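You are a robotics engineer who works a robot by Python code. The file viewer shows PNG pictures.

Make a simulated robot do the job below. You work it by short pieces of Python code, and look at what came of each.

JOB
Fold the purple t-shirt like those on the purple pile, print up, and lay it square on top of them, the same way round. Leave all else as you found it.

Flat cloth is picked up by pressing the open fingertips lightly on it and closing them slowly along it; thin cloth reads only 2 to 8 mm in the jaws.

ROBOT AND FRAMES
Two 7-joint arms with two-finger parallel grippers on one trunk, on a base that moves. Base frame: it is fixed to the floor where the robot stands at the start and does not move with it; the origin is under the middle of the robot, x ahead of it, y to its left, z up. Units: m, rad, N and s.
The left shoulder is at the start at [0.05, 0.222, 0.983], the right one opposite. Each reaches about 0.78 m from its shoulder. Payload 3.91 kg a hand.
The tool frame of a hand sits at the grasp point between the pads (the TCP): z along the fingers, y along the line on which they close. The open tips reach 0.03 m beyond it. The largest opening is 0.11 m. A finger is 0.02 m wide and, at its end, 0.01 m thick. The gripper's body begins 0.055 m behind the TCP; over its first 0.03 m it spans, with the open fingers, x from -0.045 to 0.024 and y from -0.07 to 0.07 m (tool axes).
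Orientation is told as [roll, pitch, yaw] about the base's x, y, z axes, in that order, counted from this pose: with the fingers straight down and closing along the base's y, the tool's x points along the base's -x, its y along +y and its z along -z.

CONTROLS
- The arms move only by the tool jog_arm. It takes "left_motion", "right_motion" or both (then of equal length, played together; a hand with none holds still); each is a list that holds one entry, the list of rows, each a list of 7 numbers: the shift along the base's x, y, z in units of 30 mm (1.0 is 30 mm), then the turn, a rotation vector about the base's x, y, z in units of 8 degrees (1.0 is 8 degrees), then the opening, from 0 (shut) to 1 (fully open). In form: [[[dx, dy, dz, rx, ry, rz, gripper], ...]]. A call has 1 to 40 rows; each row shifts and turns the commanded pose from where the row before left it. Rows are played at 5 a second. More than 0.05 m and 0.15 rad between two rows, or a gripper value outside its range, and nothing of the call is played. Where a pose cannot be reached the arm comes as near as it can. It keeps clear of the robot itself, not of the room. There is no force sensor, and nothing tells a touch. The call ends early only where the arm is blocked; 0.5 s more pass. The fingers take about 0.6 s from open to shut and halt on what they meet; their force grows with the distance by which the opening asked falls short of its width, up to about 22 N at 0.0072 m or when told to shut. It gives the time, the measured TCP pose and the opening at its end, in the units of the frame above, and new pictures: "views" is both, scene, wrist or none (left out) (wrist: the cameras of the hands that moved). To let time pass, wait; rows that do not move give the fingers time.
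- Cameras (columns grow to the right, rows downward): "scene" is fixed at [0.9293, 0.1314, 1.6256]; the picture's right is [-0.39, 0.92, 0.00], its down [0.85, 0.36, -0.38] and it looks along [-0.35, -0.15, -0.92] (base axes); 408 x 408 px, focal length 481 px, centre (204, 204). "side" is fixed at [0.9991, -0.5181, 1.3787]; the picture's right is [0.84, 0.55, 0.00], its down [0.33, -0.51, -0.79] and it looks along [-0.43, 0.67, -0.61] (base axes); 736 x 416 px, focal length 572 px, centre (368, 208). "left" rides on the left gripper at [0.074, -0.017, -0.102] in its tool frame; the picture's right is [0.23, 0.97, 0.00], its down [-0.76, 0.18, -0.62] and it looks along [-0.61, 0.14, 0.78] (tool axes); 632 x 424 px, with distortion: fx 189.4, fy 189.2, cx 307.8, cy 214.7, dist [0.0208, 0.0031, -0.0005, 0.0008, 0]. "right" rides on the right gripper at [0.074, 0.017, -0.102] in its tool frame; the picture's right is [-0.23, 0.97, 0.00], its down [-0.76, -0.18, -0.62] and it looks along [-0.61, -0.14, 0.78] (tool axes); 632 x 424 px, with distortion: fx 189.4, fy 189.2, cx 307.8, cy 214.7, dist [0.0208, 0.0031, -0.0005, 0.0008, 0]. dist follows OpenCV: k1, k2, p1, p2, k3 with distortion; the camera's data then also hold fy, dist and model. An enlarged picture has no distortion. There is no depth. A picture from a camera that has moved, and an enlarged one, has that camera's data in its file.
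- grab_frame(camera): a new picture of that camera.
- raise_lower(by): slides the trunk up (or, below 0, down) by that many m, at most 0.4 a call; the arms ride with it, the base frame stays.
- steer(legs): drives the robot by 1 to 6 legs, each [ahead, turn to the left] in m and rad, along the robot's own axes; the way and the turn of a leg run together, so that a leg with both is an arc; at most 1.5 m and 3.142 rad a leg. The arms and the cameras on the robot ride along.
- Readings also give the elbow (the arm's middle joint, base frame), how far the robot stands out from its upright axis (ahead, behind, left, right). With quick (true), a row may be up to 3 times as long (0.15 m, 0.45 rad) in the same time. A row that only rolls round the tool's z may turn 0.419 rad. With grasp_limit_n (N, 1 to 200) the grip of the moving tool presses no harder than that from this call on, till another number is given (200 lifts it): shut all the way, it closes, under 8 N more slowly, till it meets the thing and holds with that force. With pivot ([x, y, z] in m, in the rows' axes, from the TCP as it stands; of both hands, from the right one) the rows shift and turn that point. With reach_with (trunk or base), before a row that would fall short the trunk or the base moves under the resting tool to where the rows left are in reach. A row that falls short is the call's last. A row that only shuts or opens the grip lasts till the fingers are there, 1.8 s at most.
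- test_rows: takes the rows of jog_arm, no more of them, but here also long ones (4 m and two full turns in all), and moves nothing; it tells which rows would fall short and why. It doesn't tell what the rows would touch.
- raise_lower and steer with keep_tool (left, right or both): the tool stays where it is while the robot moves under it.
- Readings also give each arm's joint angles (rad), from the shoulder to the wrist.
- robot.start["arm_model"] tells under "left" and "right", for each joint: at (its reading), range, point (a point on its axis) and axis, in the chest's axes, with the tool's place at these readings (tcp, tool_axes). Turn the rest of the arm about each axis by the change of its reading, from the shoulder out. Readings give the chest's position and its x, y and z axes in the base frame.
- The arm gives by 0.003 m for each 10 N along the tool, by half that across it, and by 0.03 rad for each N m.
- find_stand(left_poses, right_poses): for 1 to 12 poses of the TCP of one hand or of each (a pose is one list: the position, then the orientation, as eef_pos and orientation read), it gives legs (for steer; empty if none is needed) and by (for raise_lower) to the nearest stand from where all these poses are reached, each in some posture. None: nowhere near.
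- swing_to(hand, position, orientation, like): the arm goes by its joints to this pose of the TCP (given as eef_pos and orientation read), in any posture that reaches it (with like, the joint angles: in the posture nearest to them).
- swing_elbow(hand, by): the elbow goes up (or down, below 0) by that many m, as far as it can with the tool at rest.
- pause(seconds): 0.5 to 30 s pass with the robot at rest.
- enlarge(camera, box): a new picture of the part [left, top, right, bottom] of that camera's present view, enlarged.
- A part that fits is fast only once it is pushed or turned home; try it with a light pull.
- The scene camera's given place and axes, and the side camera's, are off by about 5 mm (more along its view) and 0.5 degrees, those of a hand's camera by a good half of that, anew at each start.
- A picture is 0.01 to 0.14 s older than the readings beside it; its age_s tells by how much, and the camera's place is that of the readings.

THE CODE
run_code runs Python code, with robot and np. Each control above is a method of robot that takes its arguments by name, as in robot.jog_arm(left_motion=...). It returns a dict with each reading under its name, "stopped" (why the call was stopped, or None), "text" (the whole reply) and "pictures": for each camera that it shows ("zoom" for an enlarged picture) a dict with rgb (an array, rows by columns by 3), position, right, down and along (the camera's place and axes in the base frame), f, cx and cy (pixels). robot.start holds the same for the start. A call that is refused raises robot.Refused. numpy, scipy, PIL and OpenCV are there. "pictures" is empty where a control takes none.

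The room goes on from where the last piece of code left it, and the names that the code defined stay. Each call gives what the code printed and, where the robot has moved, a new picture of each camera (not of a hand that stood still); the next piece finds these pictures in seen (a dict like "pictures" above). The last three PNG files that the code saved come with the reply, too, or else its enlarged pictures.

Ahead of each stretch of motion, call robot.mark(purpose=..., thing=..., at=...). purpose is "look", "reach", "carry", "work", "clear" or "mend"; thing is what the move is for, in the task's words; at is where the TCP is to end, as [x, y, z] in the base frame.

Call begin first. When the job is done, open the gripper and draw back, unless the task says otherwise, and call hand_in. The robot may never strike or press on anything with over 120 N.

Request:
begin()

```text
The code runs in /workdir/runs/start0.
time_s: 0.0
left_eef_pos: [0.3854, 0.1207, 1.0186]
left_orientation: [-0.001, 0.0, 0.003]
left_finger_gap: 0.1102
left_joint angles: [1.939, 0.557, -1.272, 1.696, -1.164, 1.998, -1.862]
left_elbow: [0.2944, 0.3602, 1.0809]
right_eef_pos: [0.3797, -0.1358, 0.9341]
right_orientation: [0.0, -0.001, 0.0]
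right_finger_gap: 0.1101
right_joint angles: [1.595, 0.63, -1.108, 1.918, -1.375, 2.011, -1.806]
right_elbow: [0.3021, -0.3827, 0.9971]
trunk travel left (down, up): [-0.225, 0.257]
robot x, y, heading: [-0.0013, 0.0029, -0.003]
stands out: [0.43, 0.293, 0.431, 0.452]
chest position: [0.001, -0.0003, 0.9834]
chest axes: [[1.0, 0.0, 0.0], [0.0, 1.0, 0.0], [0.0, 0.0, 1.0]]
at 0 s; pictures: scene, right, left, side
```

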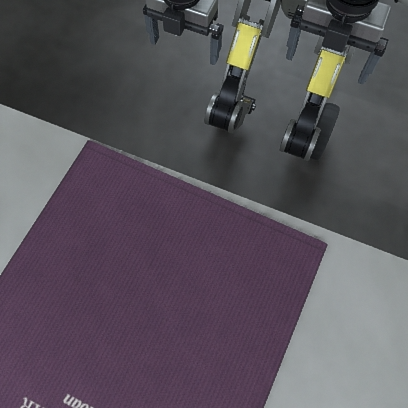

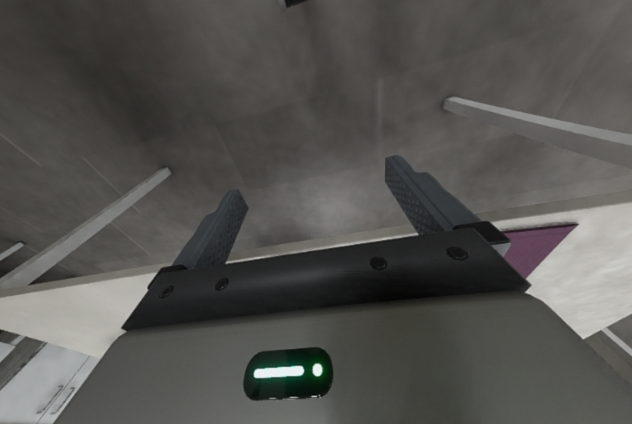

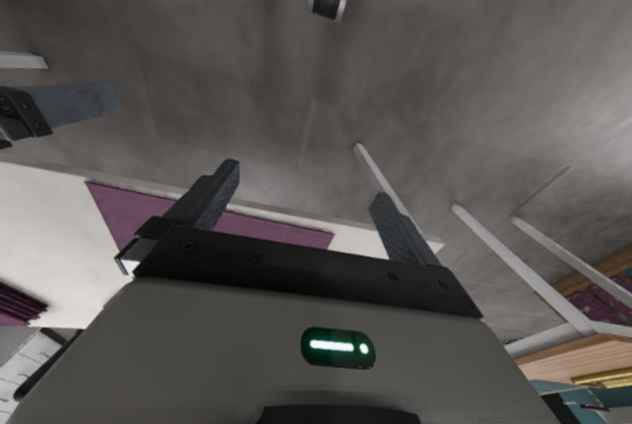

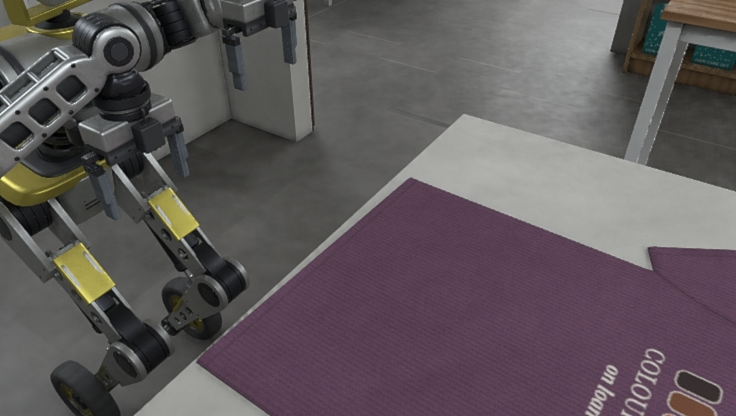

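```python
import numpy as np, cv2
from PIL import Image
s=robot.start
print(s.keys())
for k,v in s.items():
    if k not in('pictures','text'): print(k,v)
for k,p in s['pictures'].items():
    print(k,{a:(b if a!='rgb' else b.shape) for a,b in p.items()})
for k in ['left','right']:
    Image.fromarray(s['pictures'][k]['rgb']).resize((1580,1060),Image.LANCZOS).save(k+'0.png')
```

```text
dict_keys(['stopped', 'text', 'time_s', 'left_eef_pos', 'left_orientation', 'left_finger_gap', 'left_joint angles', 'left_elbow', 'right_eef_pos', 'right_orientation', 'right_finger_gap', 'right_joint angles', 'right_elbow', 'trunk travel left (down, up)', 'robot x, y, heading', 'stands out', 'chest position', 'chest axes', 'pictures', 'arm_model'])
stopped None
time_s 0.0
left_eef_pos [0.3854, 0.1207, 1.0186]
left_orientation [-0.001, 0.0, 0.003]
left_finger_gap 0.1102
left_joint angles [1.939, 0.557, -1.272, 1.696, -1.164, 1.998, -1.862]
left_elbow [0.2944, 0.3602, 1.0809]
right_eef_pos [0.3797, -0.1358, 0.9341]
right_orientation [0.0, -0.001, 0.0]
right_finger_gap 0.1101
right_joint angles [1.595, 0.63, -1.108, 1.918, -1.375, 2.011, -1.806]
right_elbow [0.3021, -0.3827, 0.9971]
trunk travel left (down, up) [-0.225, 0.257]
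robot x, y, heading [-0.0013, 0.0029, -0.003]
stands out [0.43, 0.293, 0.431, 0.452]
chest position [0.001, -0.0003, 0.9834]
chest axes [[1.0, 0.0, 0.0], [0.0, 1.0, 0.0], [0.0, 0.0, 1.0]]
arm_model {'left': {'at': [1.93889, 0.55641, -1.27235, 1.69716, -1.16413, 1.99753, -1.86209], 'range': [[-1.15192, 2.96706], [-0.40143, 2.56563], [-2.56563, 2.56563], [0.03491, 2.51327], [-2.86234, 2.86234], [-2.00713, 2.00713], [-3.00197, 3.00197]], 'point': [[0.05, 0.1578, 0.0], [0.05, 0.2222, 0.0], [0.1207, 0.2694, 0.0273], [0.2931, 0.3632, 0.1], [0.3339, 0.2913, 0.1454], [0.3853, 0.1206, 0.2264], [0.3853, 0.1206, 0.1714]], 'axis': [[0.0, -1.0, 0.0], [-0.3598, 0.0, 0.933], [-0.7923, -0.5282, -0.3055], [0.4888, -0.2497, -0.8359], [-0.2624, 0.8717, -0.4139], [0.9575, 0.2885, 0.0006], [-0.0005, -0.0002, 1.0]], 'slides': [False, False, False, False, False, False, False], 'tcp': [0.3854, 0.1206, 0.0364], 'tool_axes': [[-1.0, -0.0014, -0.0005], [-0.0014, 1.0, 0.0002], [0.0005, 0.0002, -1.0]]}, 'right': {'at': [1.5961, 0.63041, -1.10811, 1.91794, -1.37549, 2.00992, -1.80554], 'range': [[-1.15192, 2.96706], [-0.40143, 2.56563], [-2.56563, 2.56563], [0.03491, 2.51327], [-2.86234, 2.86234], [-2.00713, 2.00713], [-3.00197, 3.00197]], 'point': [[0.05, -0.1578, 0.0], [0.05, -0.2222, 0.0], [0.1221, -0.2749, 0.0018], [0.3006, -0.3832, 0.0153], [0.3387, -0.3083, 0.058], [0.38, -0.1359, 0.1412], [0.38, -0.1359, 0.0862]], 'axis': [[0.0, -1.0, 0.0], [0.0253, 0.0, -0.9997], [0.8075, -0.5895, 0.0204], [-0.2857, -0.3606, 0.8879], [0.2106, 0.8802, 0.4252], [-0.9726, 0.2327, 0.0001], [0.0, 0.0001, -1.0]], 'slides': [False, False, False, False, False, False, False], 'tcp': [0.38, -0.1359, -0.0488], 'tool_axes': [[-1.0, 0.0001, 0.0], [0.0001, 1.0, 0.0001], [0.0, 0.0001, -1.0]]}}
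scene {'position': array([0.9293, 0.1314, 1.6256]), 'right': array([-0.391 ,  0.9204,  0.    ]), 'down': array([ 0.8495,  0.3609, -0.3849]), 'along': array([-0.3543, -0.1505, -0.9229]), 'f': 480.8, 'cx': 204.0, 'cy': 204.0, 'age_s': 0.028, 'rgb': (408, 408, 3)}
right {'position': array([ 0.3063, -0.1187,  1.0367]), 'right': array([ 2.261e-01,  9.741e-01, -1.000e-04]), 'down': array([ 0.7624, -0.1769,  0.6224]), 'along': array([ 0.6063, -0.1408, -0.7827]), 'f': 189.4, 'cx': 307.8, 'cy': 214.7, 'fy': 189.2, 'dist': array([ 0.0208,  0.0031, -0.0005,  0.0008,  0.    ]), 'model': 'radial', 'age_s': 0.048, 'rgb': (424, 632, 3)}
left {'position': array([0.3117, 0.1018, 1.121 ]), 'right': array([-2.304e-01,  9.731e-01,  3.000e-04]), 'down': array([0.7604, 0.1799, 0.624 ]), 'along': array([ 0.6071,  0.1441, -0.7814]), 'f': 189.4, 'cx': 307.8, 'cy': 214.7, 'fy': 189.2, 'dist': array([ 0.0208,  0.0031, -0.0005,  0.0008,  0.    ]), 'model': 'radial', 'age_s': 0.045, 'rgb': (424, 632, 3)}
side {'position': array([ 0.9991, -0.5181,  1.3787]), 'right': array([0.8377, 0.5461, 0.    ]), 'down': array([ 0.3314, -0.5083, -0.7948]), 'along': array([-0.4341,  0.6659, -0.6068]), 'f': 571.5, 'cx': 368.0, 'cy': 208.0, 'age_s': 0.048, 'rgb': (416, 736, 3)}
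at 0 s; pictures: left0.png, right0.png
```

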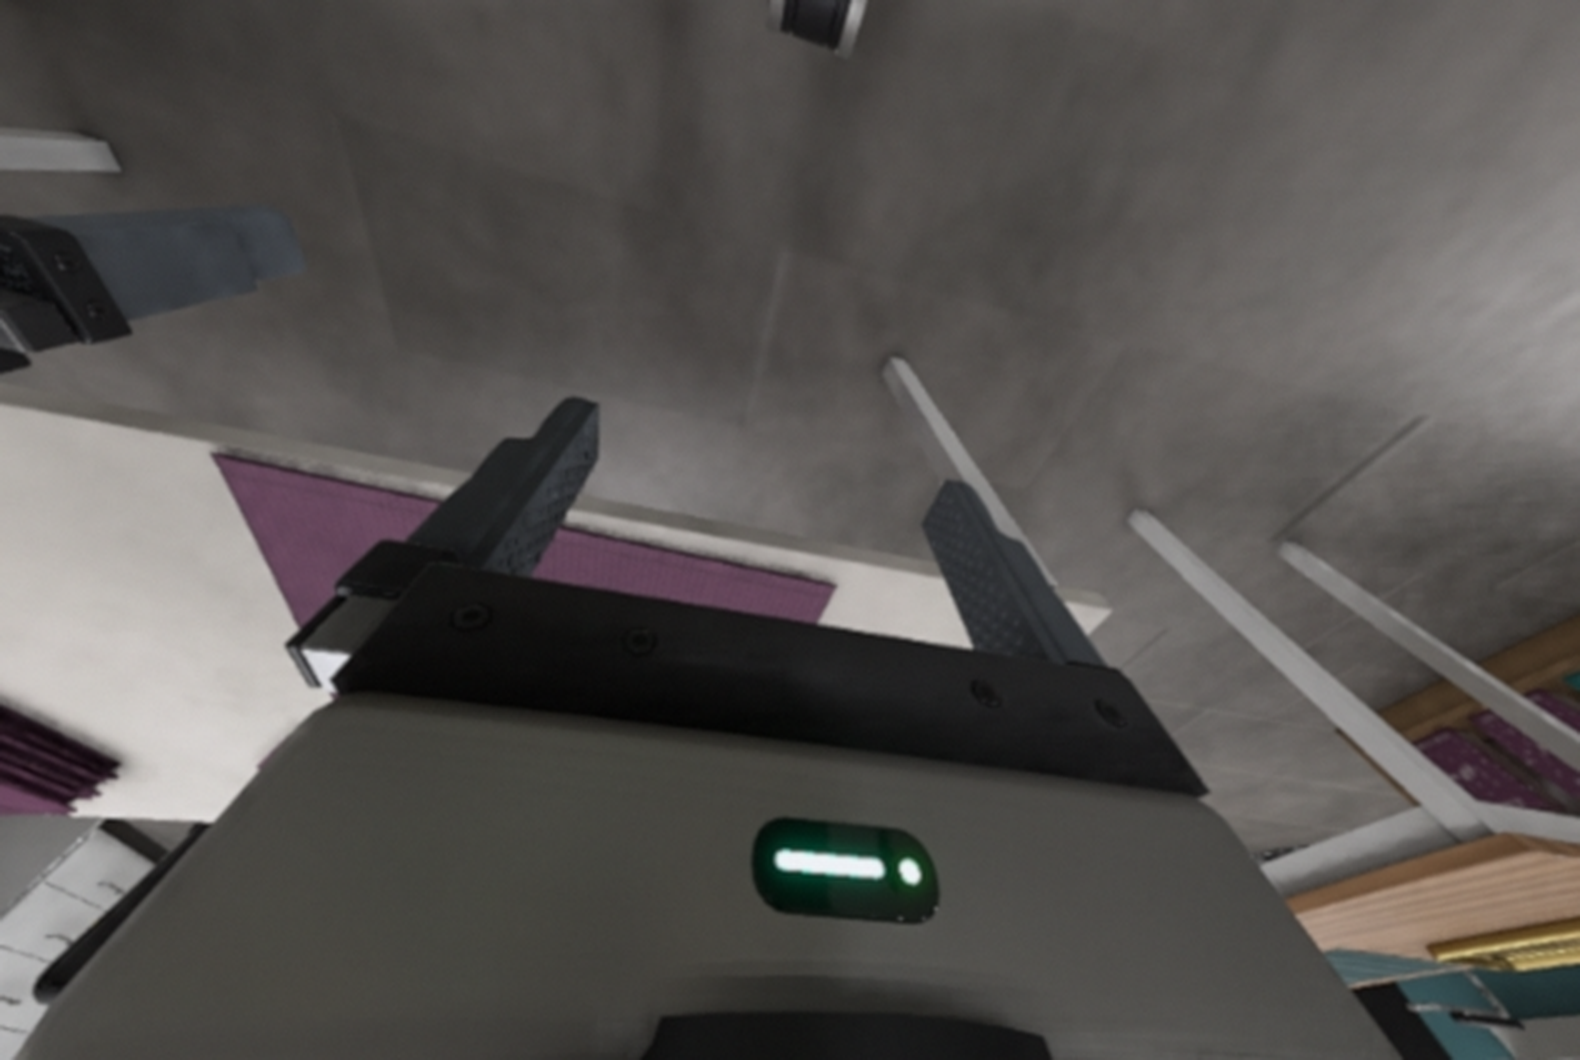

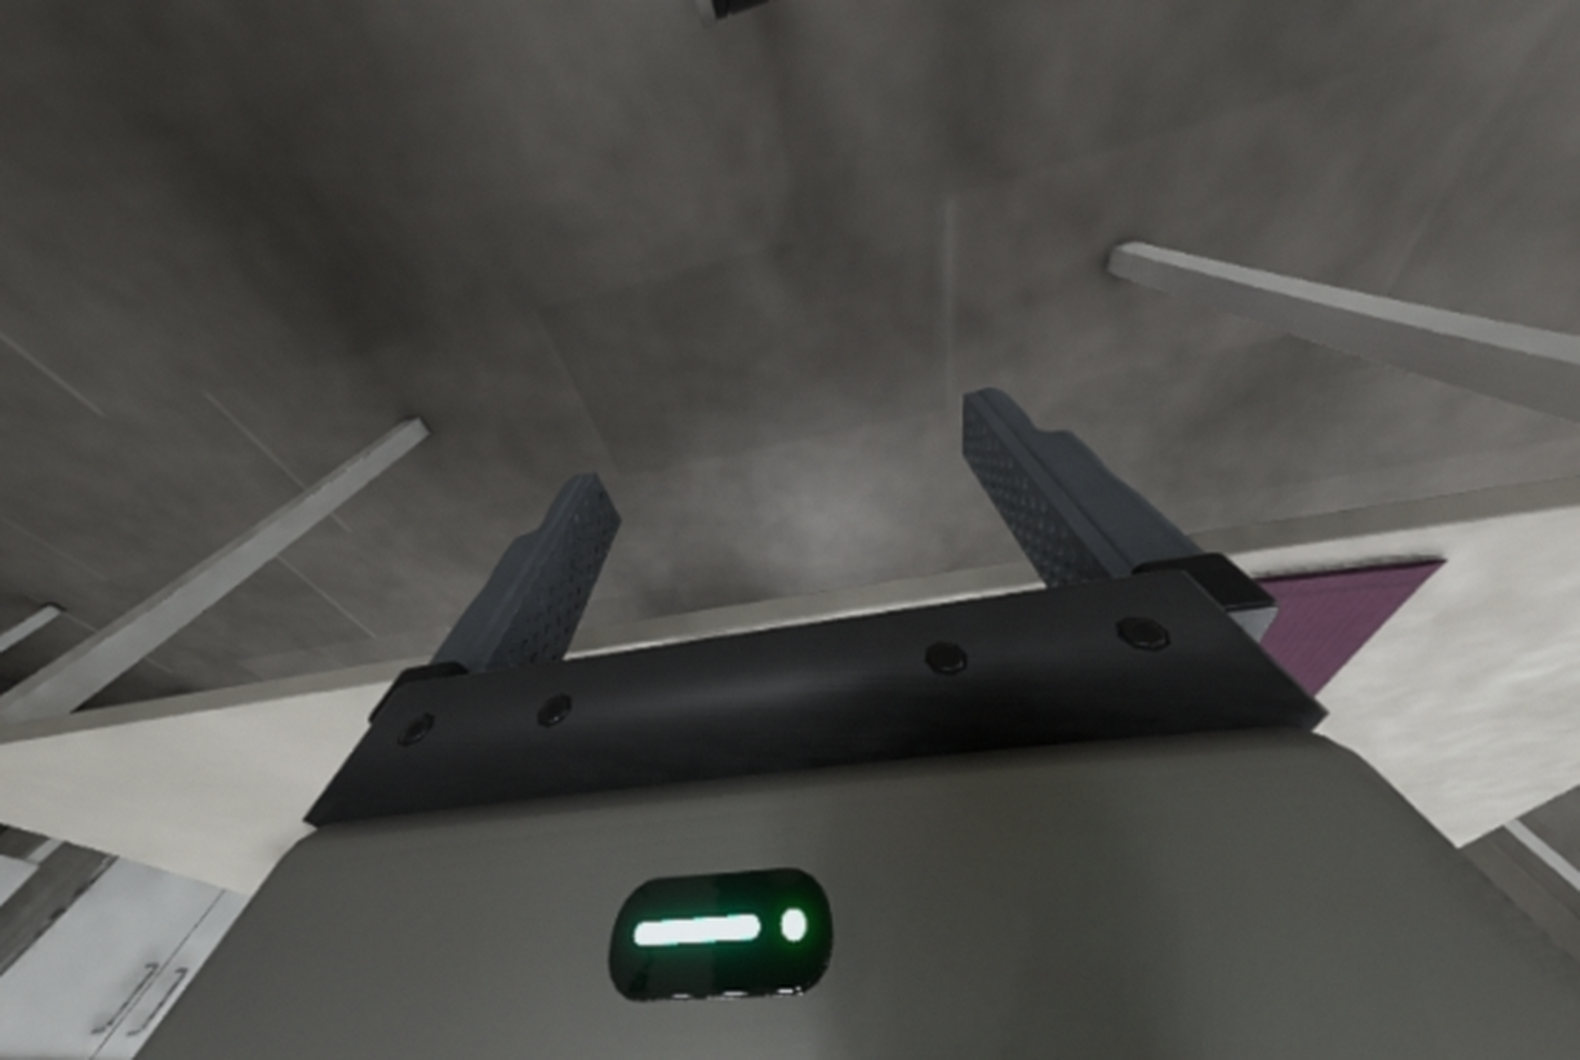

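```python
def ray(p,u,v):
    if 'dist' in p and p.get('dist') is not None:
        K=np.array([[p['f'],0,p['cx']],[0,p.get('fy',p['f']),p['cy']],[0,0,1.]])
        x,y=cv2.undistortPoints(np.array([[[u,v]]],float),K,np.array(p['dist'],float))[0,0]
    else:
        x,y=(u-p['cx'])/p['f'],(v-p['cy'])/p['f']
    d=np.array(p['along'])+x*np.array(p['right'])+y*np.array(p['down'])
    return np.array(p['position']),d/np.linalg.norm(d)
def onz(p,u,v,z):
    o,d=ray(p,u,v); return o+d*(z-o[2])/d[2]
def tri(*obs):
    A=np.zeros((3,3));b=np.zeros(3);R=[]
    for p,u,v in obs:
        o,d=ray(p,u,v);M=np.eye(3)-np.outer(d,d);A+=M;b+=M@o;R.append((o,M))
    X=np.linalg.solve(A,b)
    return X,[round(float(np.linalg.norm(M@(X-o))),4) for o,M in R]
def proj(p,X):
    X=np.atleast_2d(X)-np.array(p['position'])
    c=np.stack([X@p['right'],X@p['down'],X@p['along']],-1)
    x=c[:,0]/c[:,2];y=c[:,1]/c[:,2]
    if p.get('dist') is not None:
        k1,k2,p1,p2,k3=p['dist'];r2=x*x+y*y;f=1+k1*r2+k2*r2**2+k3*r2**3
        x,y=x*f+2*p1*x*y+p2*(r2+2*x*x),y*f+p1*(r2+2*y*y)+2*p2*x*y
    uv=np.stack([p['f']*x+p['cx'],p.get('fy',p['f'])*y+p['cy']],-1)
    uv[c[:,2]<=0.01]=-1e4
    return uv
def ortho(p,z,x0,x1,y0,y1,res=0.001,grid=0.1):
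    # top view: up = +x, left = +y
    xs=np.arange(x1,x0,-res);ys=np.arange(y1,y0,-res)
    XX,YY=np.meshgrid(xs,ys,indexing='ij')
    uv=proj(p,np.stack([XX.ravel(),YY.ravel(),np.full(XX.size,z)],-1)).reshape(XX.shape+(2,)).astype(np.float32)
    im=cv2.remap(p['rgb'],uv[...,0]-0.5*0,uv[...,1]-0.5*0,cv2.INTER_CUBIC)
    if grid:
        for x in np.arange(np.ceil(x0/grid)*grid,x1,grid):
            r=int(round((x1-x)/res));ov=im.copy();cv2.line(ov,(0,r),(im.shape[1],r),(0,255,255),1);im=cv2.addWeighted(ov,.35,im,.65,0);cv2.putText(im,'%.2f'%x,(2,r-2),0,0.45,(255,255,0),1)
        for y in np.arange(np.ceil(y0/grid)*grid,y1,grid):
            c=int(round((y1-y)/res));ov=im.copy();cv2.line(ov,(c,0),(c,im.shape[0]),(0,255,255),1);im=cv2.addWeighted(ov,.35,im,.65,0);cv2.putText(im,'%.2f'%y,(c+2,12),0,0.45,(255,255,0),1)
    return im
def save(n,im): Image.fromarray(im).save(n)
np.set_printoptions(precision=4,suppress=True)
P0=s['pictures']
print(tri((P0['scene'],88,140),(P0['side'],197,361),(P0['left'],213/2.5,454/2.5)))
print(tri((P0['scene'],327,244),(P0['side'],411,178),(P0['left'],836/2.5,585/2.5),(P0['right'],1447/2.5,561/2.5)))
print(tri((P0['side'],464,114),(P0['left'],1110/2.5,608/2.5)))
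```

```text
(array([ 0.5792, -0.2613,  0.8022]), [0.0044, 0.0011, 0.0035])
(array([0.599 , 0.2338, 0.8042]), [0.0035, 0.0047, 0.0005, 0.007])
(array([0.5744, 0.5083, 0.7971]), [0.0007, 0.0007])
at 0 s; pictures: none, as the robot has not moved
```

```python
a=ortho(P0['scene'],0.802,0.45,1.6,-1.3,0.7,0.002);b=ortho(P0['side'],0.802,0.45,1.6,-1.3,0.7,0.002);c=ortho(P0['left'],0.802,0.45,1.6,-1.3,0.7,0.002);d=ortho(P0['right'],0.802,0.45,1.6,-1.3,0.7,0.002)
save('o1.png',np.vstack([np.hstack([a,b]),np.hstack([c,d])]))
z=robot.enlarge(camera='left',box=[0,250,100,350])
```

```text
at 0 s; pictures: o1.png
```

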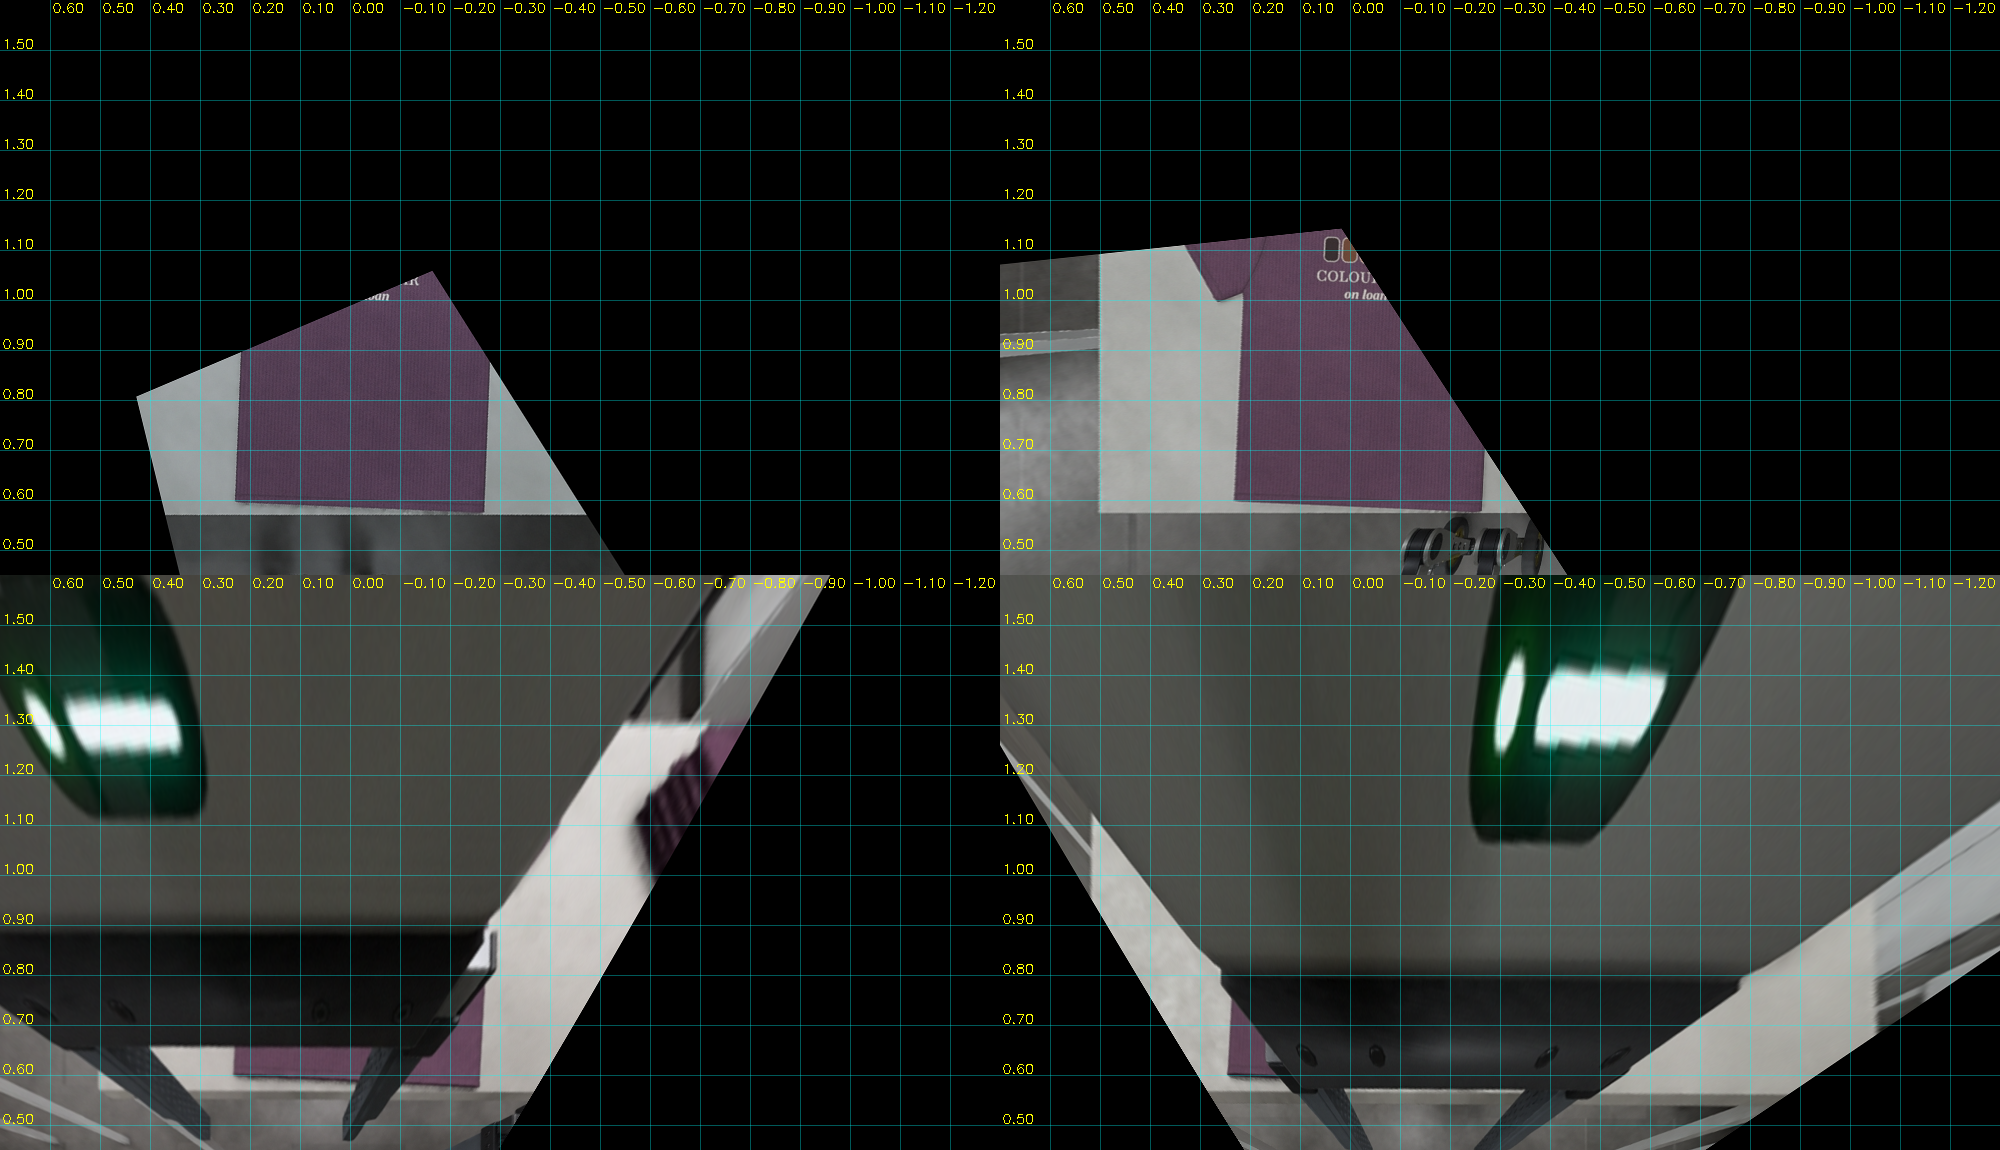

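```python
z1=robot.enlarge(camera='side',box=[0,0,416,416])
z2=robot.enlarge(camera='left',box=[0,250,100,350])
z3=robot.enlarge(camera='scene',box=[130,0,400,200])
print(z1['text'])
print({a:(b if a!='rgb' else b.shape) for a,b in z2['pictures']['zoom'].items()})
```

```text
1.00 times; it has an f, cx and cy of its own
{'position': array([0.3117, 0.1018, 1.121 ]), 'right': array([-0.2304,  0.9731,  0.0003]), 'down': array([0.7604, 0.1799, 0.624 ]), 'along': array([ 0.6071,  0.1441, -0.7814]), 'f': 821.4, 'cx': 1358.6, 'cy': -144.9, 'age_s': 0.045, 'rgb': (421, 632, 3)}
at 0 s; pictures: 003_zoom.png, 004_zoom.png, 005_zoom.png
```

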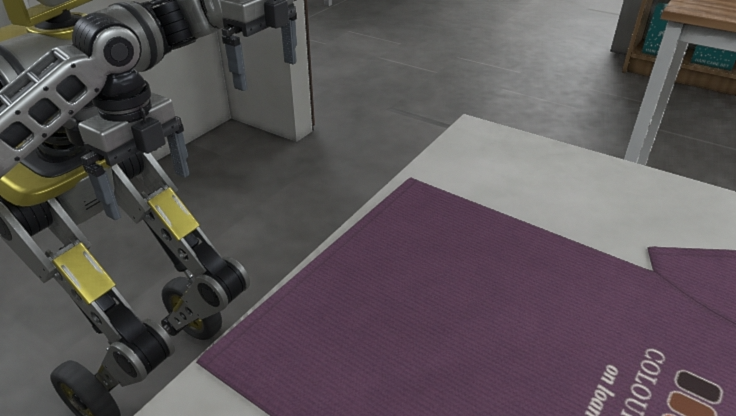

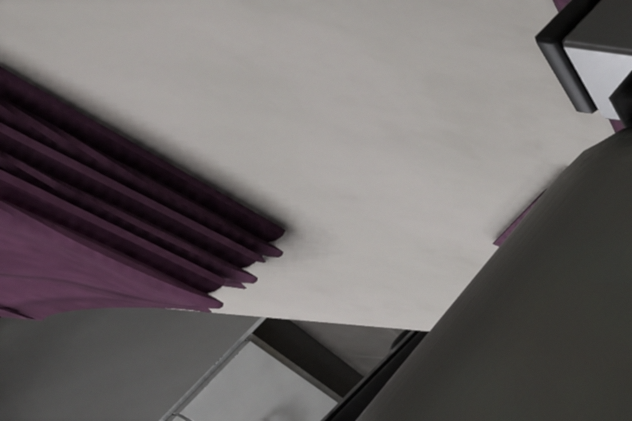

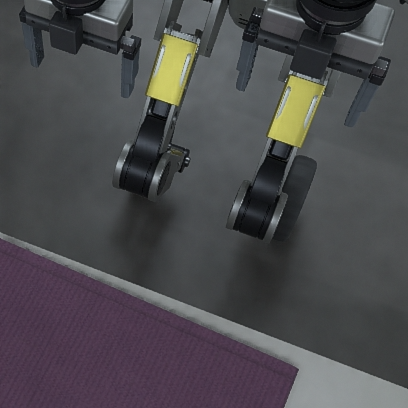

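```python
from scipy.spatial.transform import Rotation as Rot, Slerp
from scipy.interpolate import PchipInterpolator, CubicSpline
R0=np.diag([-1.,1,-1])
def RR(r,p,y): return Rot.from_euler('xyz',[r,p,y],degrees=True)   # turn from the fingers-down pose
cmd={}
def sync(r,hands=('left','right')):
    for h in hands:
        cmd[h]=[np.array(r[h+'_eef_pos'],float),Rot.from_euler('xyz',r[h+'_orientation']),cmd[h][2] if h in cmd else 1.0]
sync(s)
def rows_from(start,poses):
    p,R,g=start;rows=[]
    for (q,Q,gg) in poses:
        rows.append([*((np.array(q)-p)/0.03),*((Q*R.inv()).as_rotvec()/np.radians(8)),float(np.clip(gg,0,1))])
        p,R=np.array(q,float),Q
    return [[float(x) for x in r] for r in rows]
def ease(t): return 0.5*t+0.5*(3*t*t-2*t**3)
def line(a,b,n,e=True):
    sl=Slerp([0,1],Rot.concatenate([a[1],b[1]]));out=[]
    for i in range(1,n+1):
        t=ease(i/n) if e else i/n
        out.append([np.array(a[0])*(1-t)+np.array(b[0])*t,sl(t),a[2]*(1-t)+b[2]*t])
    return out
def curve(keys,ns):
    # smooth path through key poses; ns rows between each pair
    T=np.r_[0,np.cumsum(ns)];P=PchipInterpolator(T,np.array([k[0] for k in keys],float));G=np.array([k[2] for k in keys],float)
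    sl=Slerp(T,Rot.concatenate([k[1] for k in keys]))
    return [[P(t),sl(t),float(np.interp(t,T,G))] for t in range(1,int(T[-1])+1)]
def show(r):
    print('t',r.get('time_s'),'stopped',r.get('stopped'))
    for h in('left','right'):
        if h+'_eef_pos' in r: print(h,r[h+'_eef_pos'],np.degrees(r[h+'_orientation']).round(1),'gap',r[h+'_finger_gap'],'q',r[h+'_joint angles'],'elb',r[h+'_elbow'])
    print('base',r.get('robot x, y, heading'),'chest',r.get('chest position'),r.get('trunk travel left (down, up)'),r.get('stands out'))
def mk(L=None,R=None):
    kw={}
    for h,ps in(('left',L),('right',R)):
        if ps is not None:
            rw=rows_from(cmd[h],ps);a=np.array(rw)
            kw[h+'_motion']=[rw]
    return kw
def chk(kw):
    for k,v in kw.items():
        a=np.array(v[0]);print(k,len(a),'max step',(np.linalg.norm(a[:,:3],axis=1).max()*.03).round(4),'max turn',(np.linalg.norm(a[:,3:6],axis=1).max()*np.radians(8)).round(3))
def test(L=None,R=None):
    kw=mk(L,R);chk(kw);r=robot.test_rows(**kw);print(r['text']);return r
last=s
def go(L=None,R=None,**k):
    global last
    kw=mk(L,R);r=robot.jog_arm(**kw,**k);last=r
    for h,ps in(('left',L),('right',R)):
        if ps is not None: cmd[h]=[np.array(ps[-1][0],float),ps[-1][1],ps[-1][2]]
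    show(r)
    if r['stopped']: print(r['text'])
    return r
print('knee',tri((P0['scene'],224,112),(P0['side'],143,350)),tri((P0['scene'],301,138),(P0['side'],222,280)))
print('thigh',tri((P0['scene'],245,45),(P0['side'],85,273)))
Lp=line(cmd['left'],[[0.60,0.08,1.27],RR(0,-28,-8),1],10)
Rp=line(cmd['right'],[[0.63,-0.50,1.20],RR(0,-30,-22),1],14)
Lp=line(cmd['left'],[[0.60,0.08,1.27],RR(0,-28,-8),1],14)
test(Lp,Rp)
```

```text
knee (array([ 0.1704, -0.1266,  0.4079]), [0.0048, 0.0048]) (array([0.1682, 0.1124, 0.415 ]), [0.0034, 0.0034])
thigh (array([ 0.0412, -0.1223,  0.5615]), [0.0049, 0.0049])
left_motion 14 max step 0.0296 max turn 0.045
right_motion 14 max step 0.0459 max turn 0.057
left hand would fall short: row 10, 11, 12, 13, 14 (row 10: joint 4 at its end (1 is at the shoulder); short by 0.021 m and 0.017 rad; the last pose is in reach with the trunk moved by 0.2 m; with reach_with the robot looks for a place from which the rows are in reach)
right hand would fall short: row 11, 12, 13, 14 (row 11: joint 7 at its end (1 is at the shoulder); short by 0.035 m and 0.035 rad; the last pose is in reach with the trunk moved by 0.2 m; with reach_with the robot looks for a place from which the rows are in reach)
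at 0 s; pictures: scene, side
```

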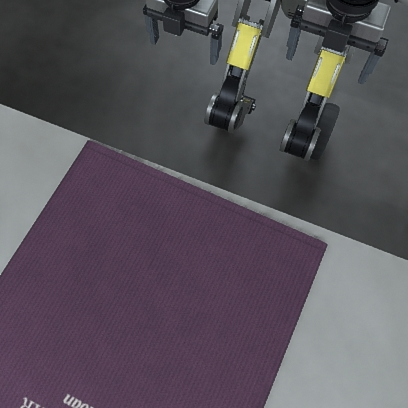

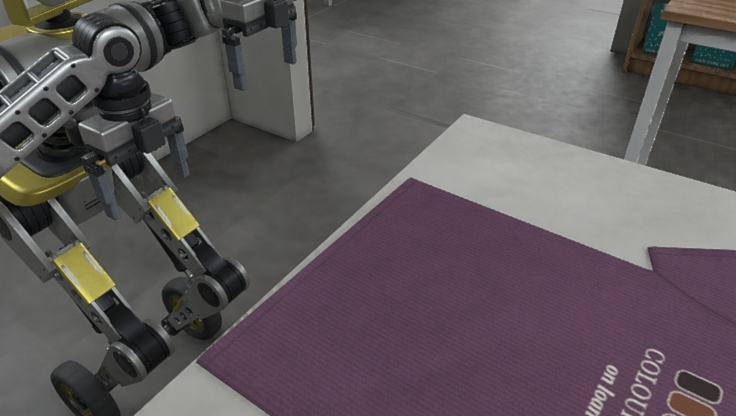

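```python
from scipy.optimize import least_squares
AM=s['arm_model']
def fk(h,q,full=False):
    m=AM[h];R=np.eye(3);t=np.zeros(3);pts=[]
    for i in range(7):
        a=np.array(m['axis'][i]);a=a/np.linalg.norm(a);p=np.array(m['point'][i])
        pts.append(R@p+t)
        Ri=Rot.from_rotvec(a*(q[i]-m['at'][i])).as_matrix()
        t=R@(p-Ri@p)+t;R=R@Ri
    P=R@np.array(m['tcp'])+t;Q=R@np.array(m['tool_axes']).T
    return (P,Q,pts) if full else (P,Q)
def ik(h,pos,Rt,chest,q0,head=0,w=0.002):
    Rb=Rot.from_euler('z',head).as_matrix()
    pl=Rb.T@(np.array(pos)-np.array(chest));Ql=Rb.T@Rt.as_matrix()@R0
    rg=np.array(AM[h]['range']);q0=np.clip(q0,rg[:,0]+1e-3,rg[:,1]-1e-3)
    def f(q):
        P,Q=fk(h,q);return np.r_[P-pl,0.2*Rot.from_matrix(Q@Ql.T).as_rotvec(),w*(q-q0)]
    r=least_squares(f,q0,bounds=(rg[:,0],rg[:,1]),max_nfev=60)
    return r.x,np.linalg.norm(r.fun[:6])
for h in('left','right'):
    P,Q,pts=fk(h,AM[h]['at'],True);print(np.linalg.norm(pts[3]-pts[1]),np.linalg.norm(pts[5]-pts[3]),np.linalg.norm(P-pts[5]))
    q=np.array(AM[h]['at']);q[3]=0.035;P,Q,pts=fk(h,q,True);print(np.linalg.norm(pts[5]-pts[1]))
for ch in (0.983,1.13,1.2):
  for tgt in ([0.63,-0.50,1.20],[0.55,-0.42,1.20],[0.55,-0.42,1.28]):
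    print(ch,tgt,ik('right',tgt,RR(0,-30,-22),[0,0,ch],AM['right']['at']))
```

```text
0.2982928259278121 0.28867379513908087 0.19000002631578766
0.5862155183636192
0.29825400248781236 0.28863897865672955 0.19
0.586136015540212
0.983 [0.63, -0.5, 1.2] (array([ 2.2668,  0.497 , -1.8424,  0.2835, -1.5842,  1.4493, -3.002 ]), np.float64(0.060833032933092085))
0.983 [0.55, -0.42, 1.2] (array([ 2.3027,  0.4479, -1.4823,  0.3406, -1.8741,  1.812 , -2.9665]), np.float64(0.00043181633248526573))
0.983 [0.55, -0.42, 1.28] (array([ 2.4477,  0.3577, -1.8097,  0.2219, -1.6061,  1.7341, -3.002 ]), np.float64(0.03918173895961637))
1.13 [0.63, -0.5, 1.2] (array([ 2.048 ,  0.5964, -1.744 ,  0.3734, -1.6027,  1.4205, -3.002 ]), np.float64(0.01026150924255162))
1.13 [0.55, -0.42, 1.2] (array([ 1.8861,  0.9137, -1.2301,  1.2329, -1.9246,  1.7735, -2.5498]), np.float64(3.7390595174285025e-05))
1.13 [0.55, -0.42, 1.28] (array([ 2.1082,  0.7422, -1.3166,  0.9155, -1.9136,  1.8419, -2.6955]), np.float64(7.55264731168533e-05))
1.2 [0.63, -0.5, 1.2] (array([ 1.8346,  0.7197, -1.3809,  0.5843, -1.8857,  1.4245, -2.9238]), np.float64(0.00015576895656512472))
1.2 [0.55, -0.42, 1.2] (array([ 1.7062,  1.0178, -1.2057,  1.4082, -1.9393,  1.6624, -2.4618]), np.float64(2.4517532474257984e-05))
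1.2 [0.55, -0.42, 1.28] (array([ 1.9131,  0.896 , -1.2373,  1.2014, -1.9233,  1.7858, -2.5646]), np.float64(4.026035116183973e-05))
at 0 s; pictures: none, as the robot has not moved
```

```python
robot.mark(purpose='reach',thing='purple t-shirt',at=[0.66,-0.136,1.08])
r=robot.raise_lower(by=0.15);show(r)
r=robot.steer(legs=[[0.28,0.0]]);show(r);sync(r);last=r
print(r['pictures']['scene']['position'])
```

```text
t 2.5 stopped None
left [0.3861, 0.1219, 1.1685] [-0.1  0.   0.2] gap 0.1102 q [1.941, 0.557, -1.276, 1.696, -1.162, 1.997, -1.864] elb [0.2923, 0.3648, 1.2338]
right [0.3798, -0.136, 1.0824] [ 0.  -0.1  0. ] gap 0.1101 q [1.595, 0.63, -1.107, 1.918, -1.375, 2.011, -1.805] elb [0.3009, -0.3859, 1.1494]
base [-0.0013, 0.0029, -0.003] chest [-0.0002, 0.0008, 1.1324] [-0.375, 0.107] [0.431, 0.293, 0.431, 0.452]
t 4.7 stopped None
left [0.6671, 0.12, 1.169] [-0.1  0.   0.2] gap 0.1102 q [1.943, 0.555, -1.276, 1.695, -1.162, 1.997, -1.864] elb [0.5744, 0.3643, 1.2324]
right [0.6616, -0.1357, 1.084] [ 0.  -0.1  0. ] gap 0.1101 q [1.597, 0.63, -1.107, 1.916, -1.374, 2.012, -1.805] elb [0.5799, -0.3819, 1.1456]
base [0.2824, 0.0027, -0.0] chest [0.2827, 0.0001, 1.1329] [-0.374, 0.108] [0.431, 0.293, 0.43, 0.451]
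[0.9293 0.1314 1.6256]
at 5 s; pictures: scene, right, left, side
```

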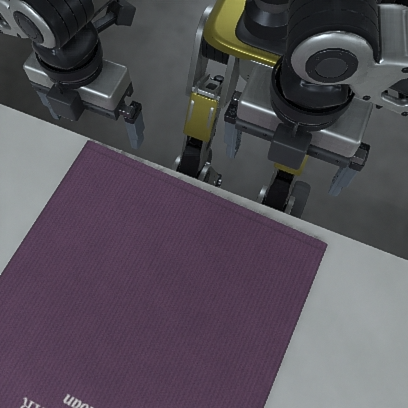

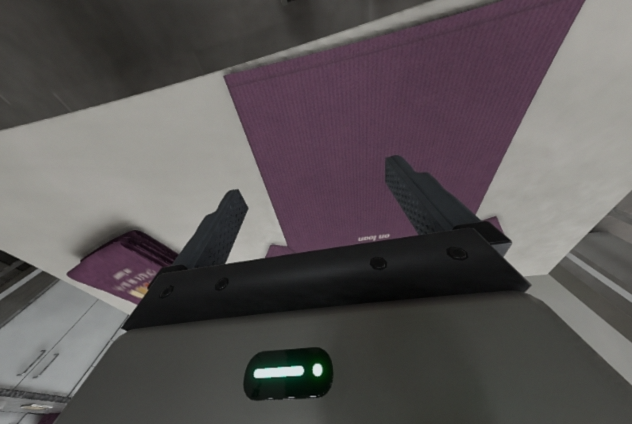

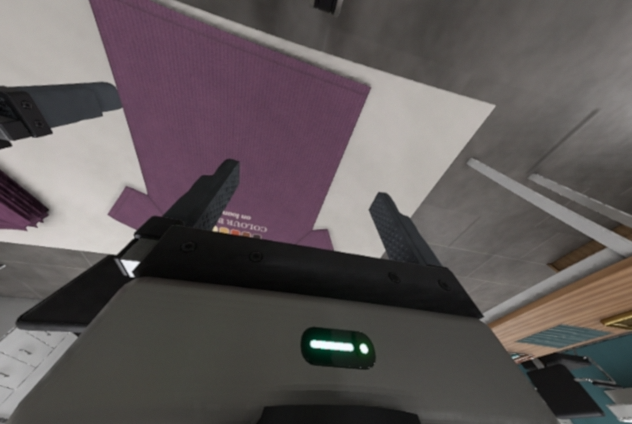

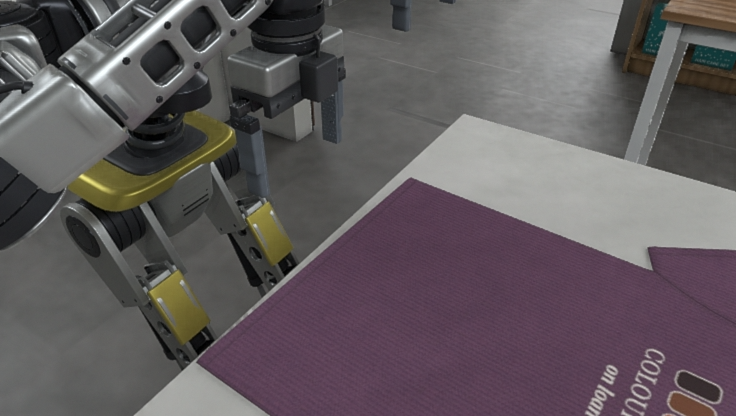

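```python
P1=dict(seen)
Lp=line(cmd['left'],[[0.80,0.06,1.23],RR(0,-20,0),1],13)
Rp=line(cmd['right'],[[0.80,-0.55,1.12],RR(0,-20,-32),1],13)
test(Lp,Rp)
save('o1.png',np.hstack([ortho(P1['right'],0.87,0.55,1.4,-1.1,-0.3,0.001),ortho(P1['left'],0.802,0.55,1.4,-0.5,0.5,0.001)]))
```

```text
left_motion 13 max step 0.0152 max turn 0.034
right_motion 13 max step 0.0421 max turn 0.063
every row is in reach
at 5 s; pictures: scene, side, o1.png
```

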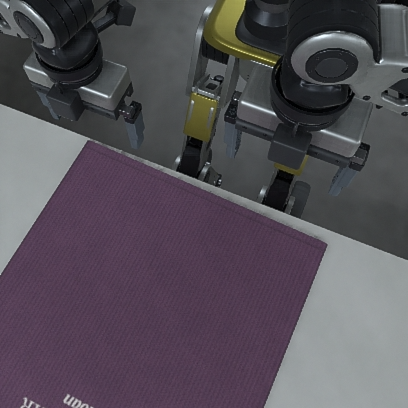

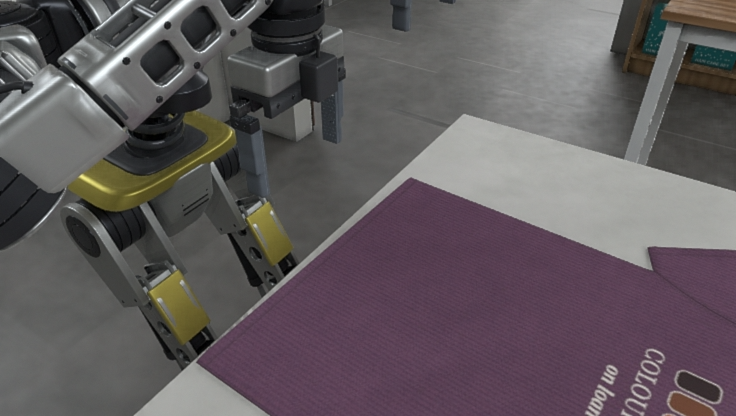

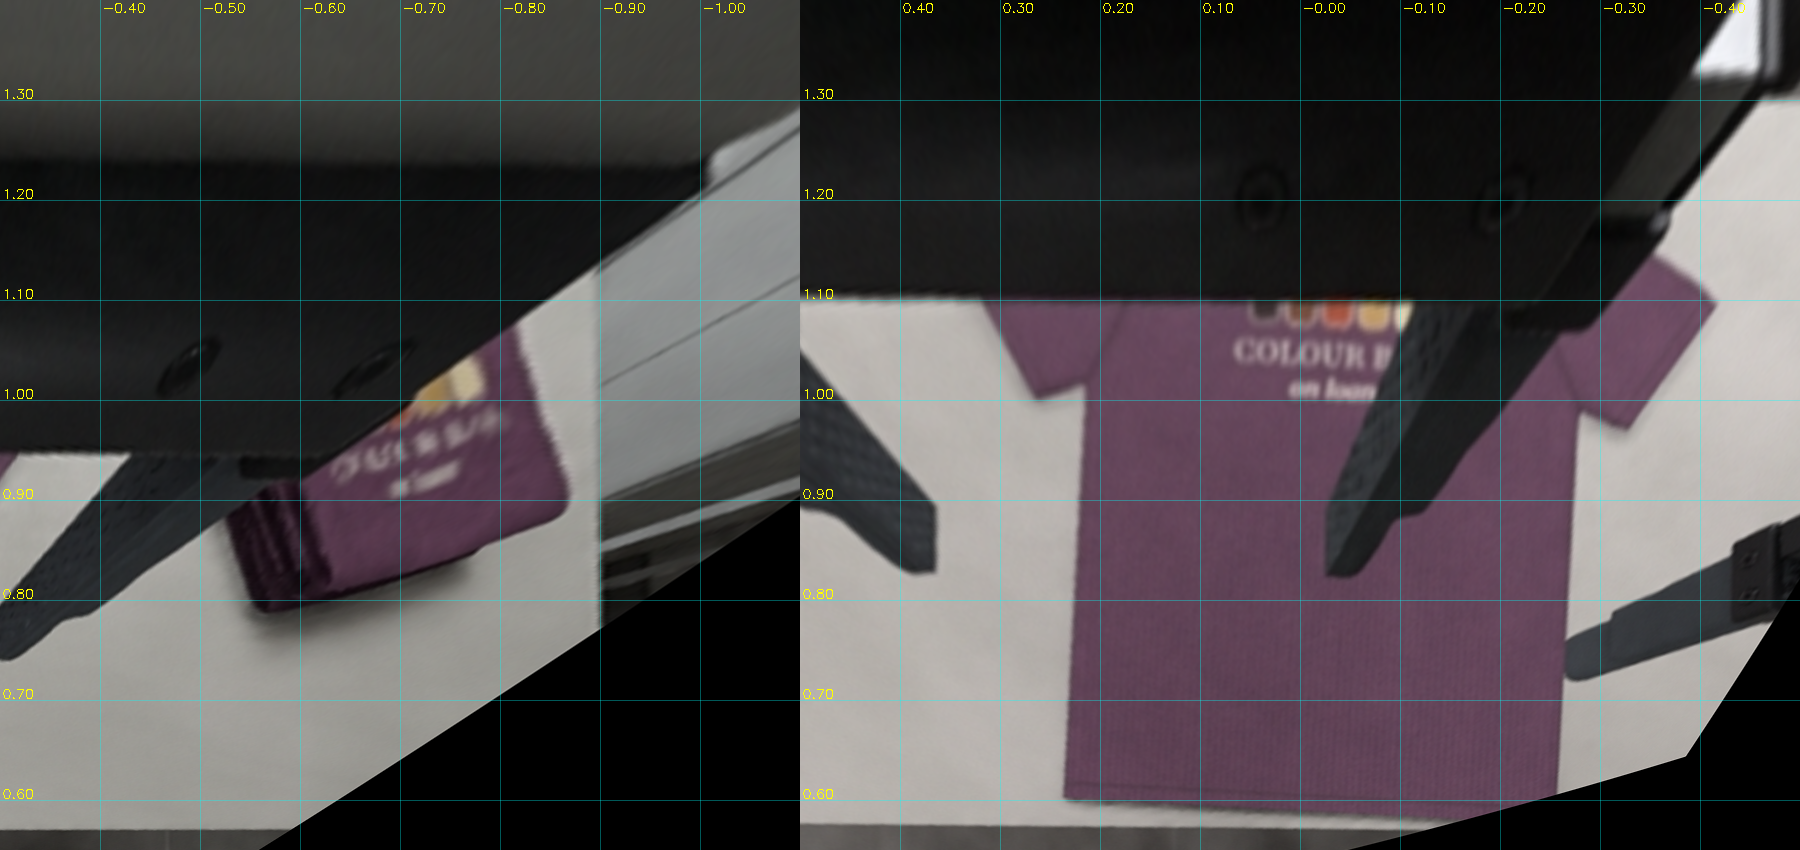

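```python
Z1r=robot.enlarge(camera='right',box=[55,215,190,310])['pictures']['zoom']
Z1l=robot.enlarge(camera='left',box=[0,160,110,240])['pictures']['zoom']
Z0l=z2['pictures']['zoom']
Rp=line(cmd['right'],[[0.80,-0.60,1.12],RR(0,-18,-25),1],14)
Lp=line(cmd['left'],[[0.80,0.06,1.23],RR(0,-20,0),1],14)
t=test(Lp,Rp)
if 'every row' in t['text']:
    robot.mark(purpose='look',thing='purple pile and purple t-shirt',at=[0.80,-0.60,1.12])
    go(Lp,Rp)
```

```text
left_motion 14 max step 0.0141 max turn 0.031
right_motion 14 max step 0.0432 max turn 0.048
right hand would fall short: row 14 (row 14: joint 7 at its end (1 is at the shoulder); short by 0.017 m and 0.017 rad; another posture of the arm reaches the last pose; with reach_with the robot looks for a place from which the rows are in reach)
at 5 s; pictures: scene, side, 013_zoom.png, 014_zoom.png
```

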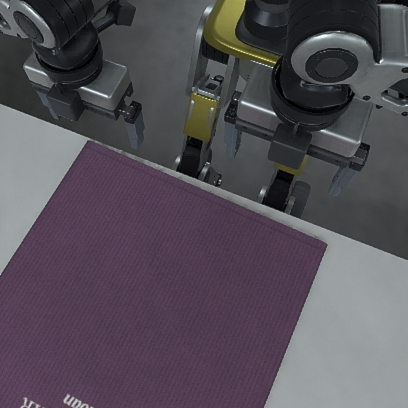

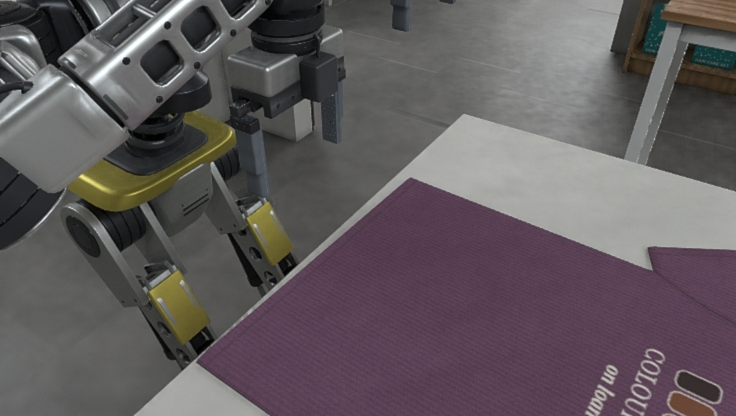

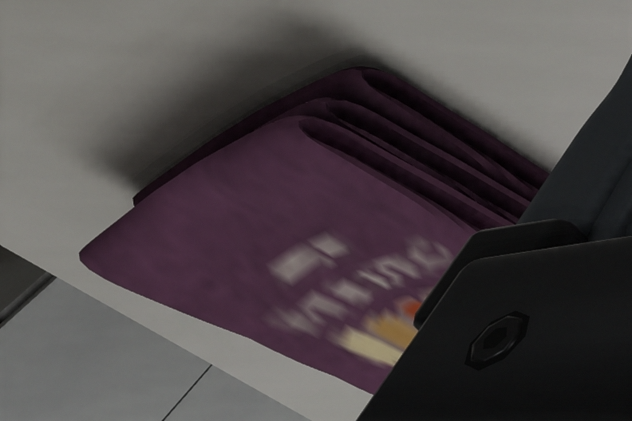

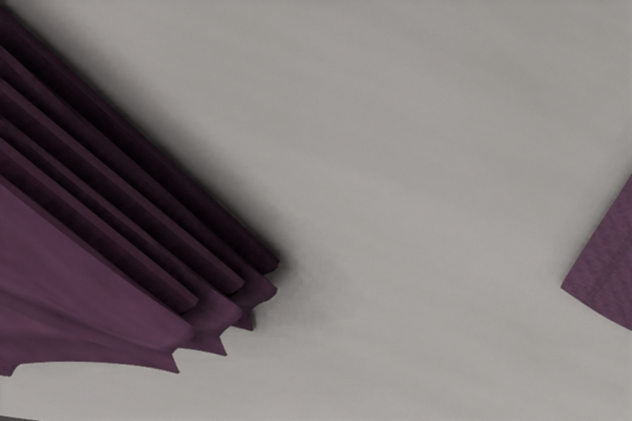

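```python
Rp=line(cmd['right'],[[0.80,-0.57,1.12],RR(0,-19,-32),1],14)
t=test(Lp,Rp)
if 'every row' in t['text']:
    robot.mark(purpose='look',thing='purple pile and purple t-shirt',at=[0.80,-0.57,1.12])
    go(Lp,Rp)
```

```text
left_motion 14 max step 0.0141 max turn 0.031
right_motion 14 max step 0.0407 max turn 0.058
every row is in reach
t 8.0 stopped None
left [0.8002, 0.0604, 1.2287] [  0.3 -19.9  -0.1] gap 0.1102 q [2.176, 0.237, -1.581, 1.136, -1.365, 1.726, -2.231] elb [0.5738, 0.273, 1.2996]
right [0.8002, -0.5691, 1.1188] [  0.1 -18.9 -31.7] gap 0.1101 q [1.887, 1.038, -1.442, 0.871, -1.827, 1.67, -2.803] elb [0.4911, -0.4649, 1.1875]
base [0.2828, 0.0027, -0.0] chest [0.283, 0.0001, 1.1331] [-0.374, 0.108] [0.569, 0.293, 0.335, 0.634]
at 8 s; pictures: scene, right, left, side
```

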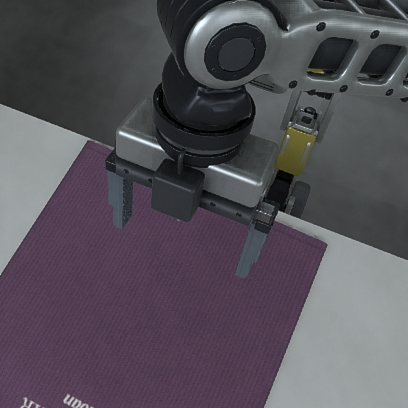

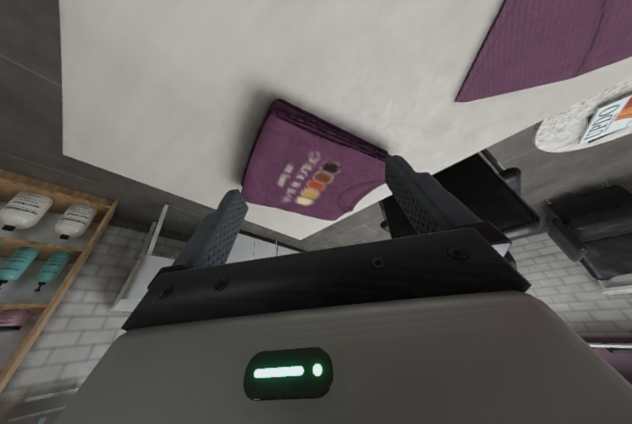

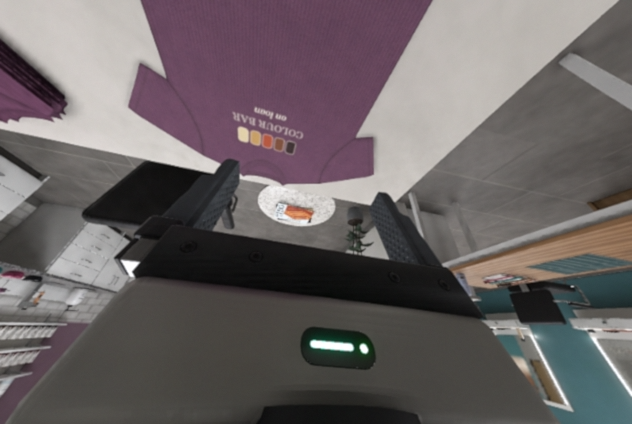

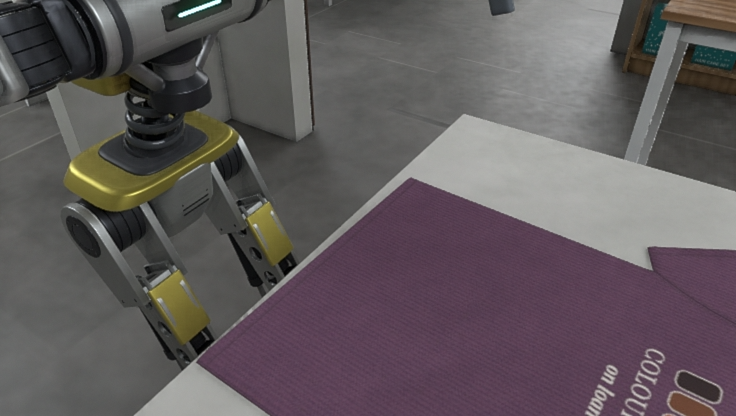

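```python
P2=dict(seen)
Z2r=robot.enlarge(camera='right',box=[225,90,405,230])['pictures']['zoom']
Z2r_a=robot.enlarge(camera='right',box=[245,90,345,150])['pictures']['zoom']
Z2r_b=robot.enlarge(camera='right',box=[310,120,410,220])['pictures']['zoom']
Z2l=robot.enlarge(camera='left',box=[115,20,400,200])['pictures']['zoom']
Z2lp=robot.enlarge(camera='left',box=[0,35,110,135])['pictures']['zoom']
def rot(p,k=2): return cv2.resize(p['rgb'][::-1,::-1],None,fx=k,fy=k,interpolation=cv2.INTER_CUBIC)
def gam(im,g=0.6): return (255*(im/255.)**g).astype(np.uint8)
save('a.png',gam(rot(Z2r)));save('b.png',np.vstack([gam(rot(Z2r_a),.5),gam(rot(Z2r_b),.5)]));save('c.png',rot(Z2l))
```

```text
at 8 s; pictures: a.png, b.png, c.png
```

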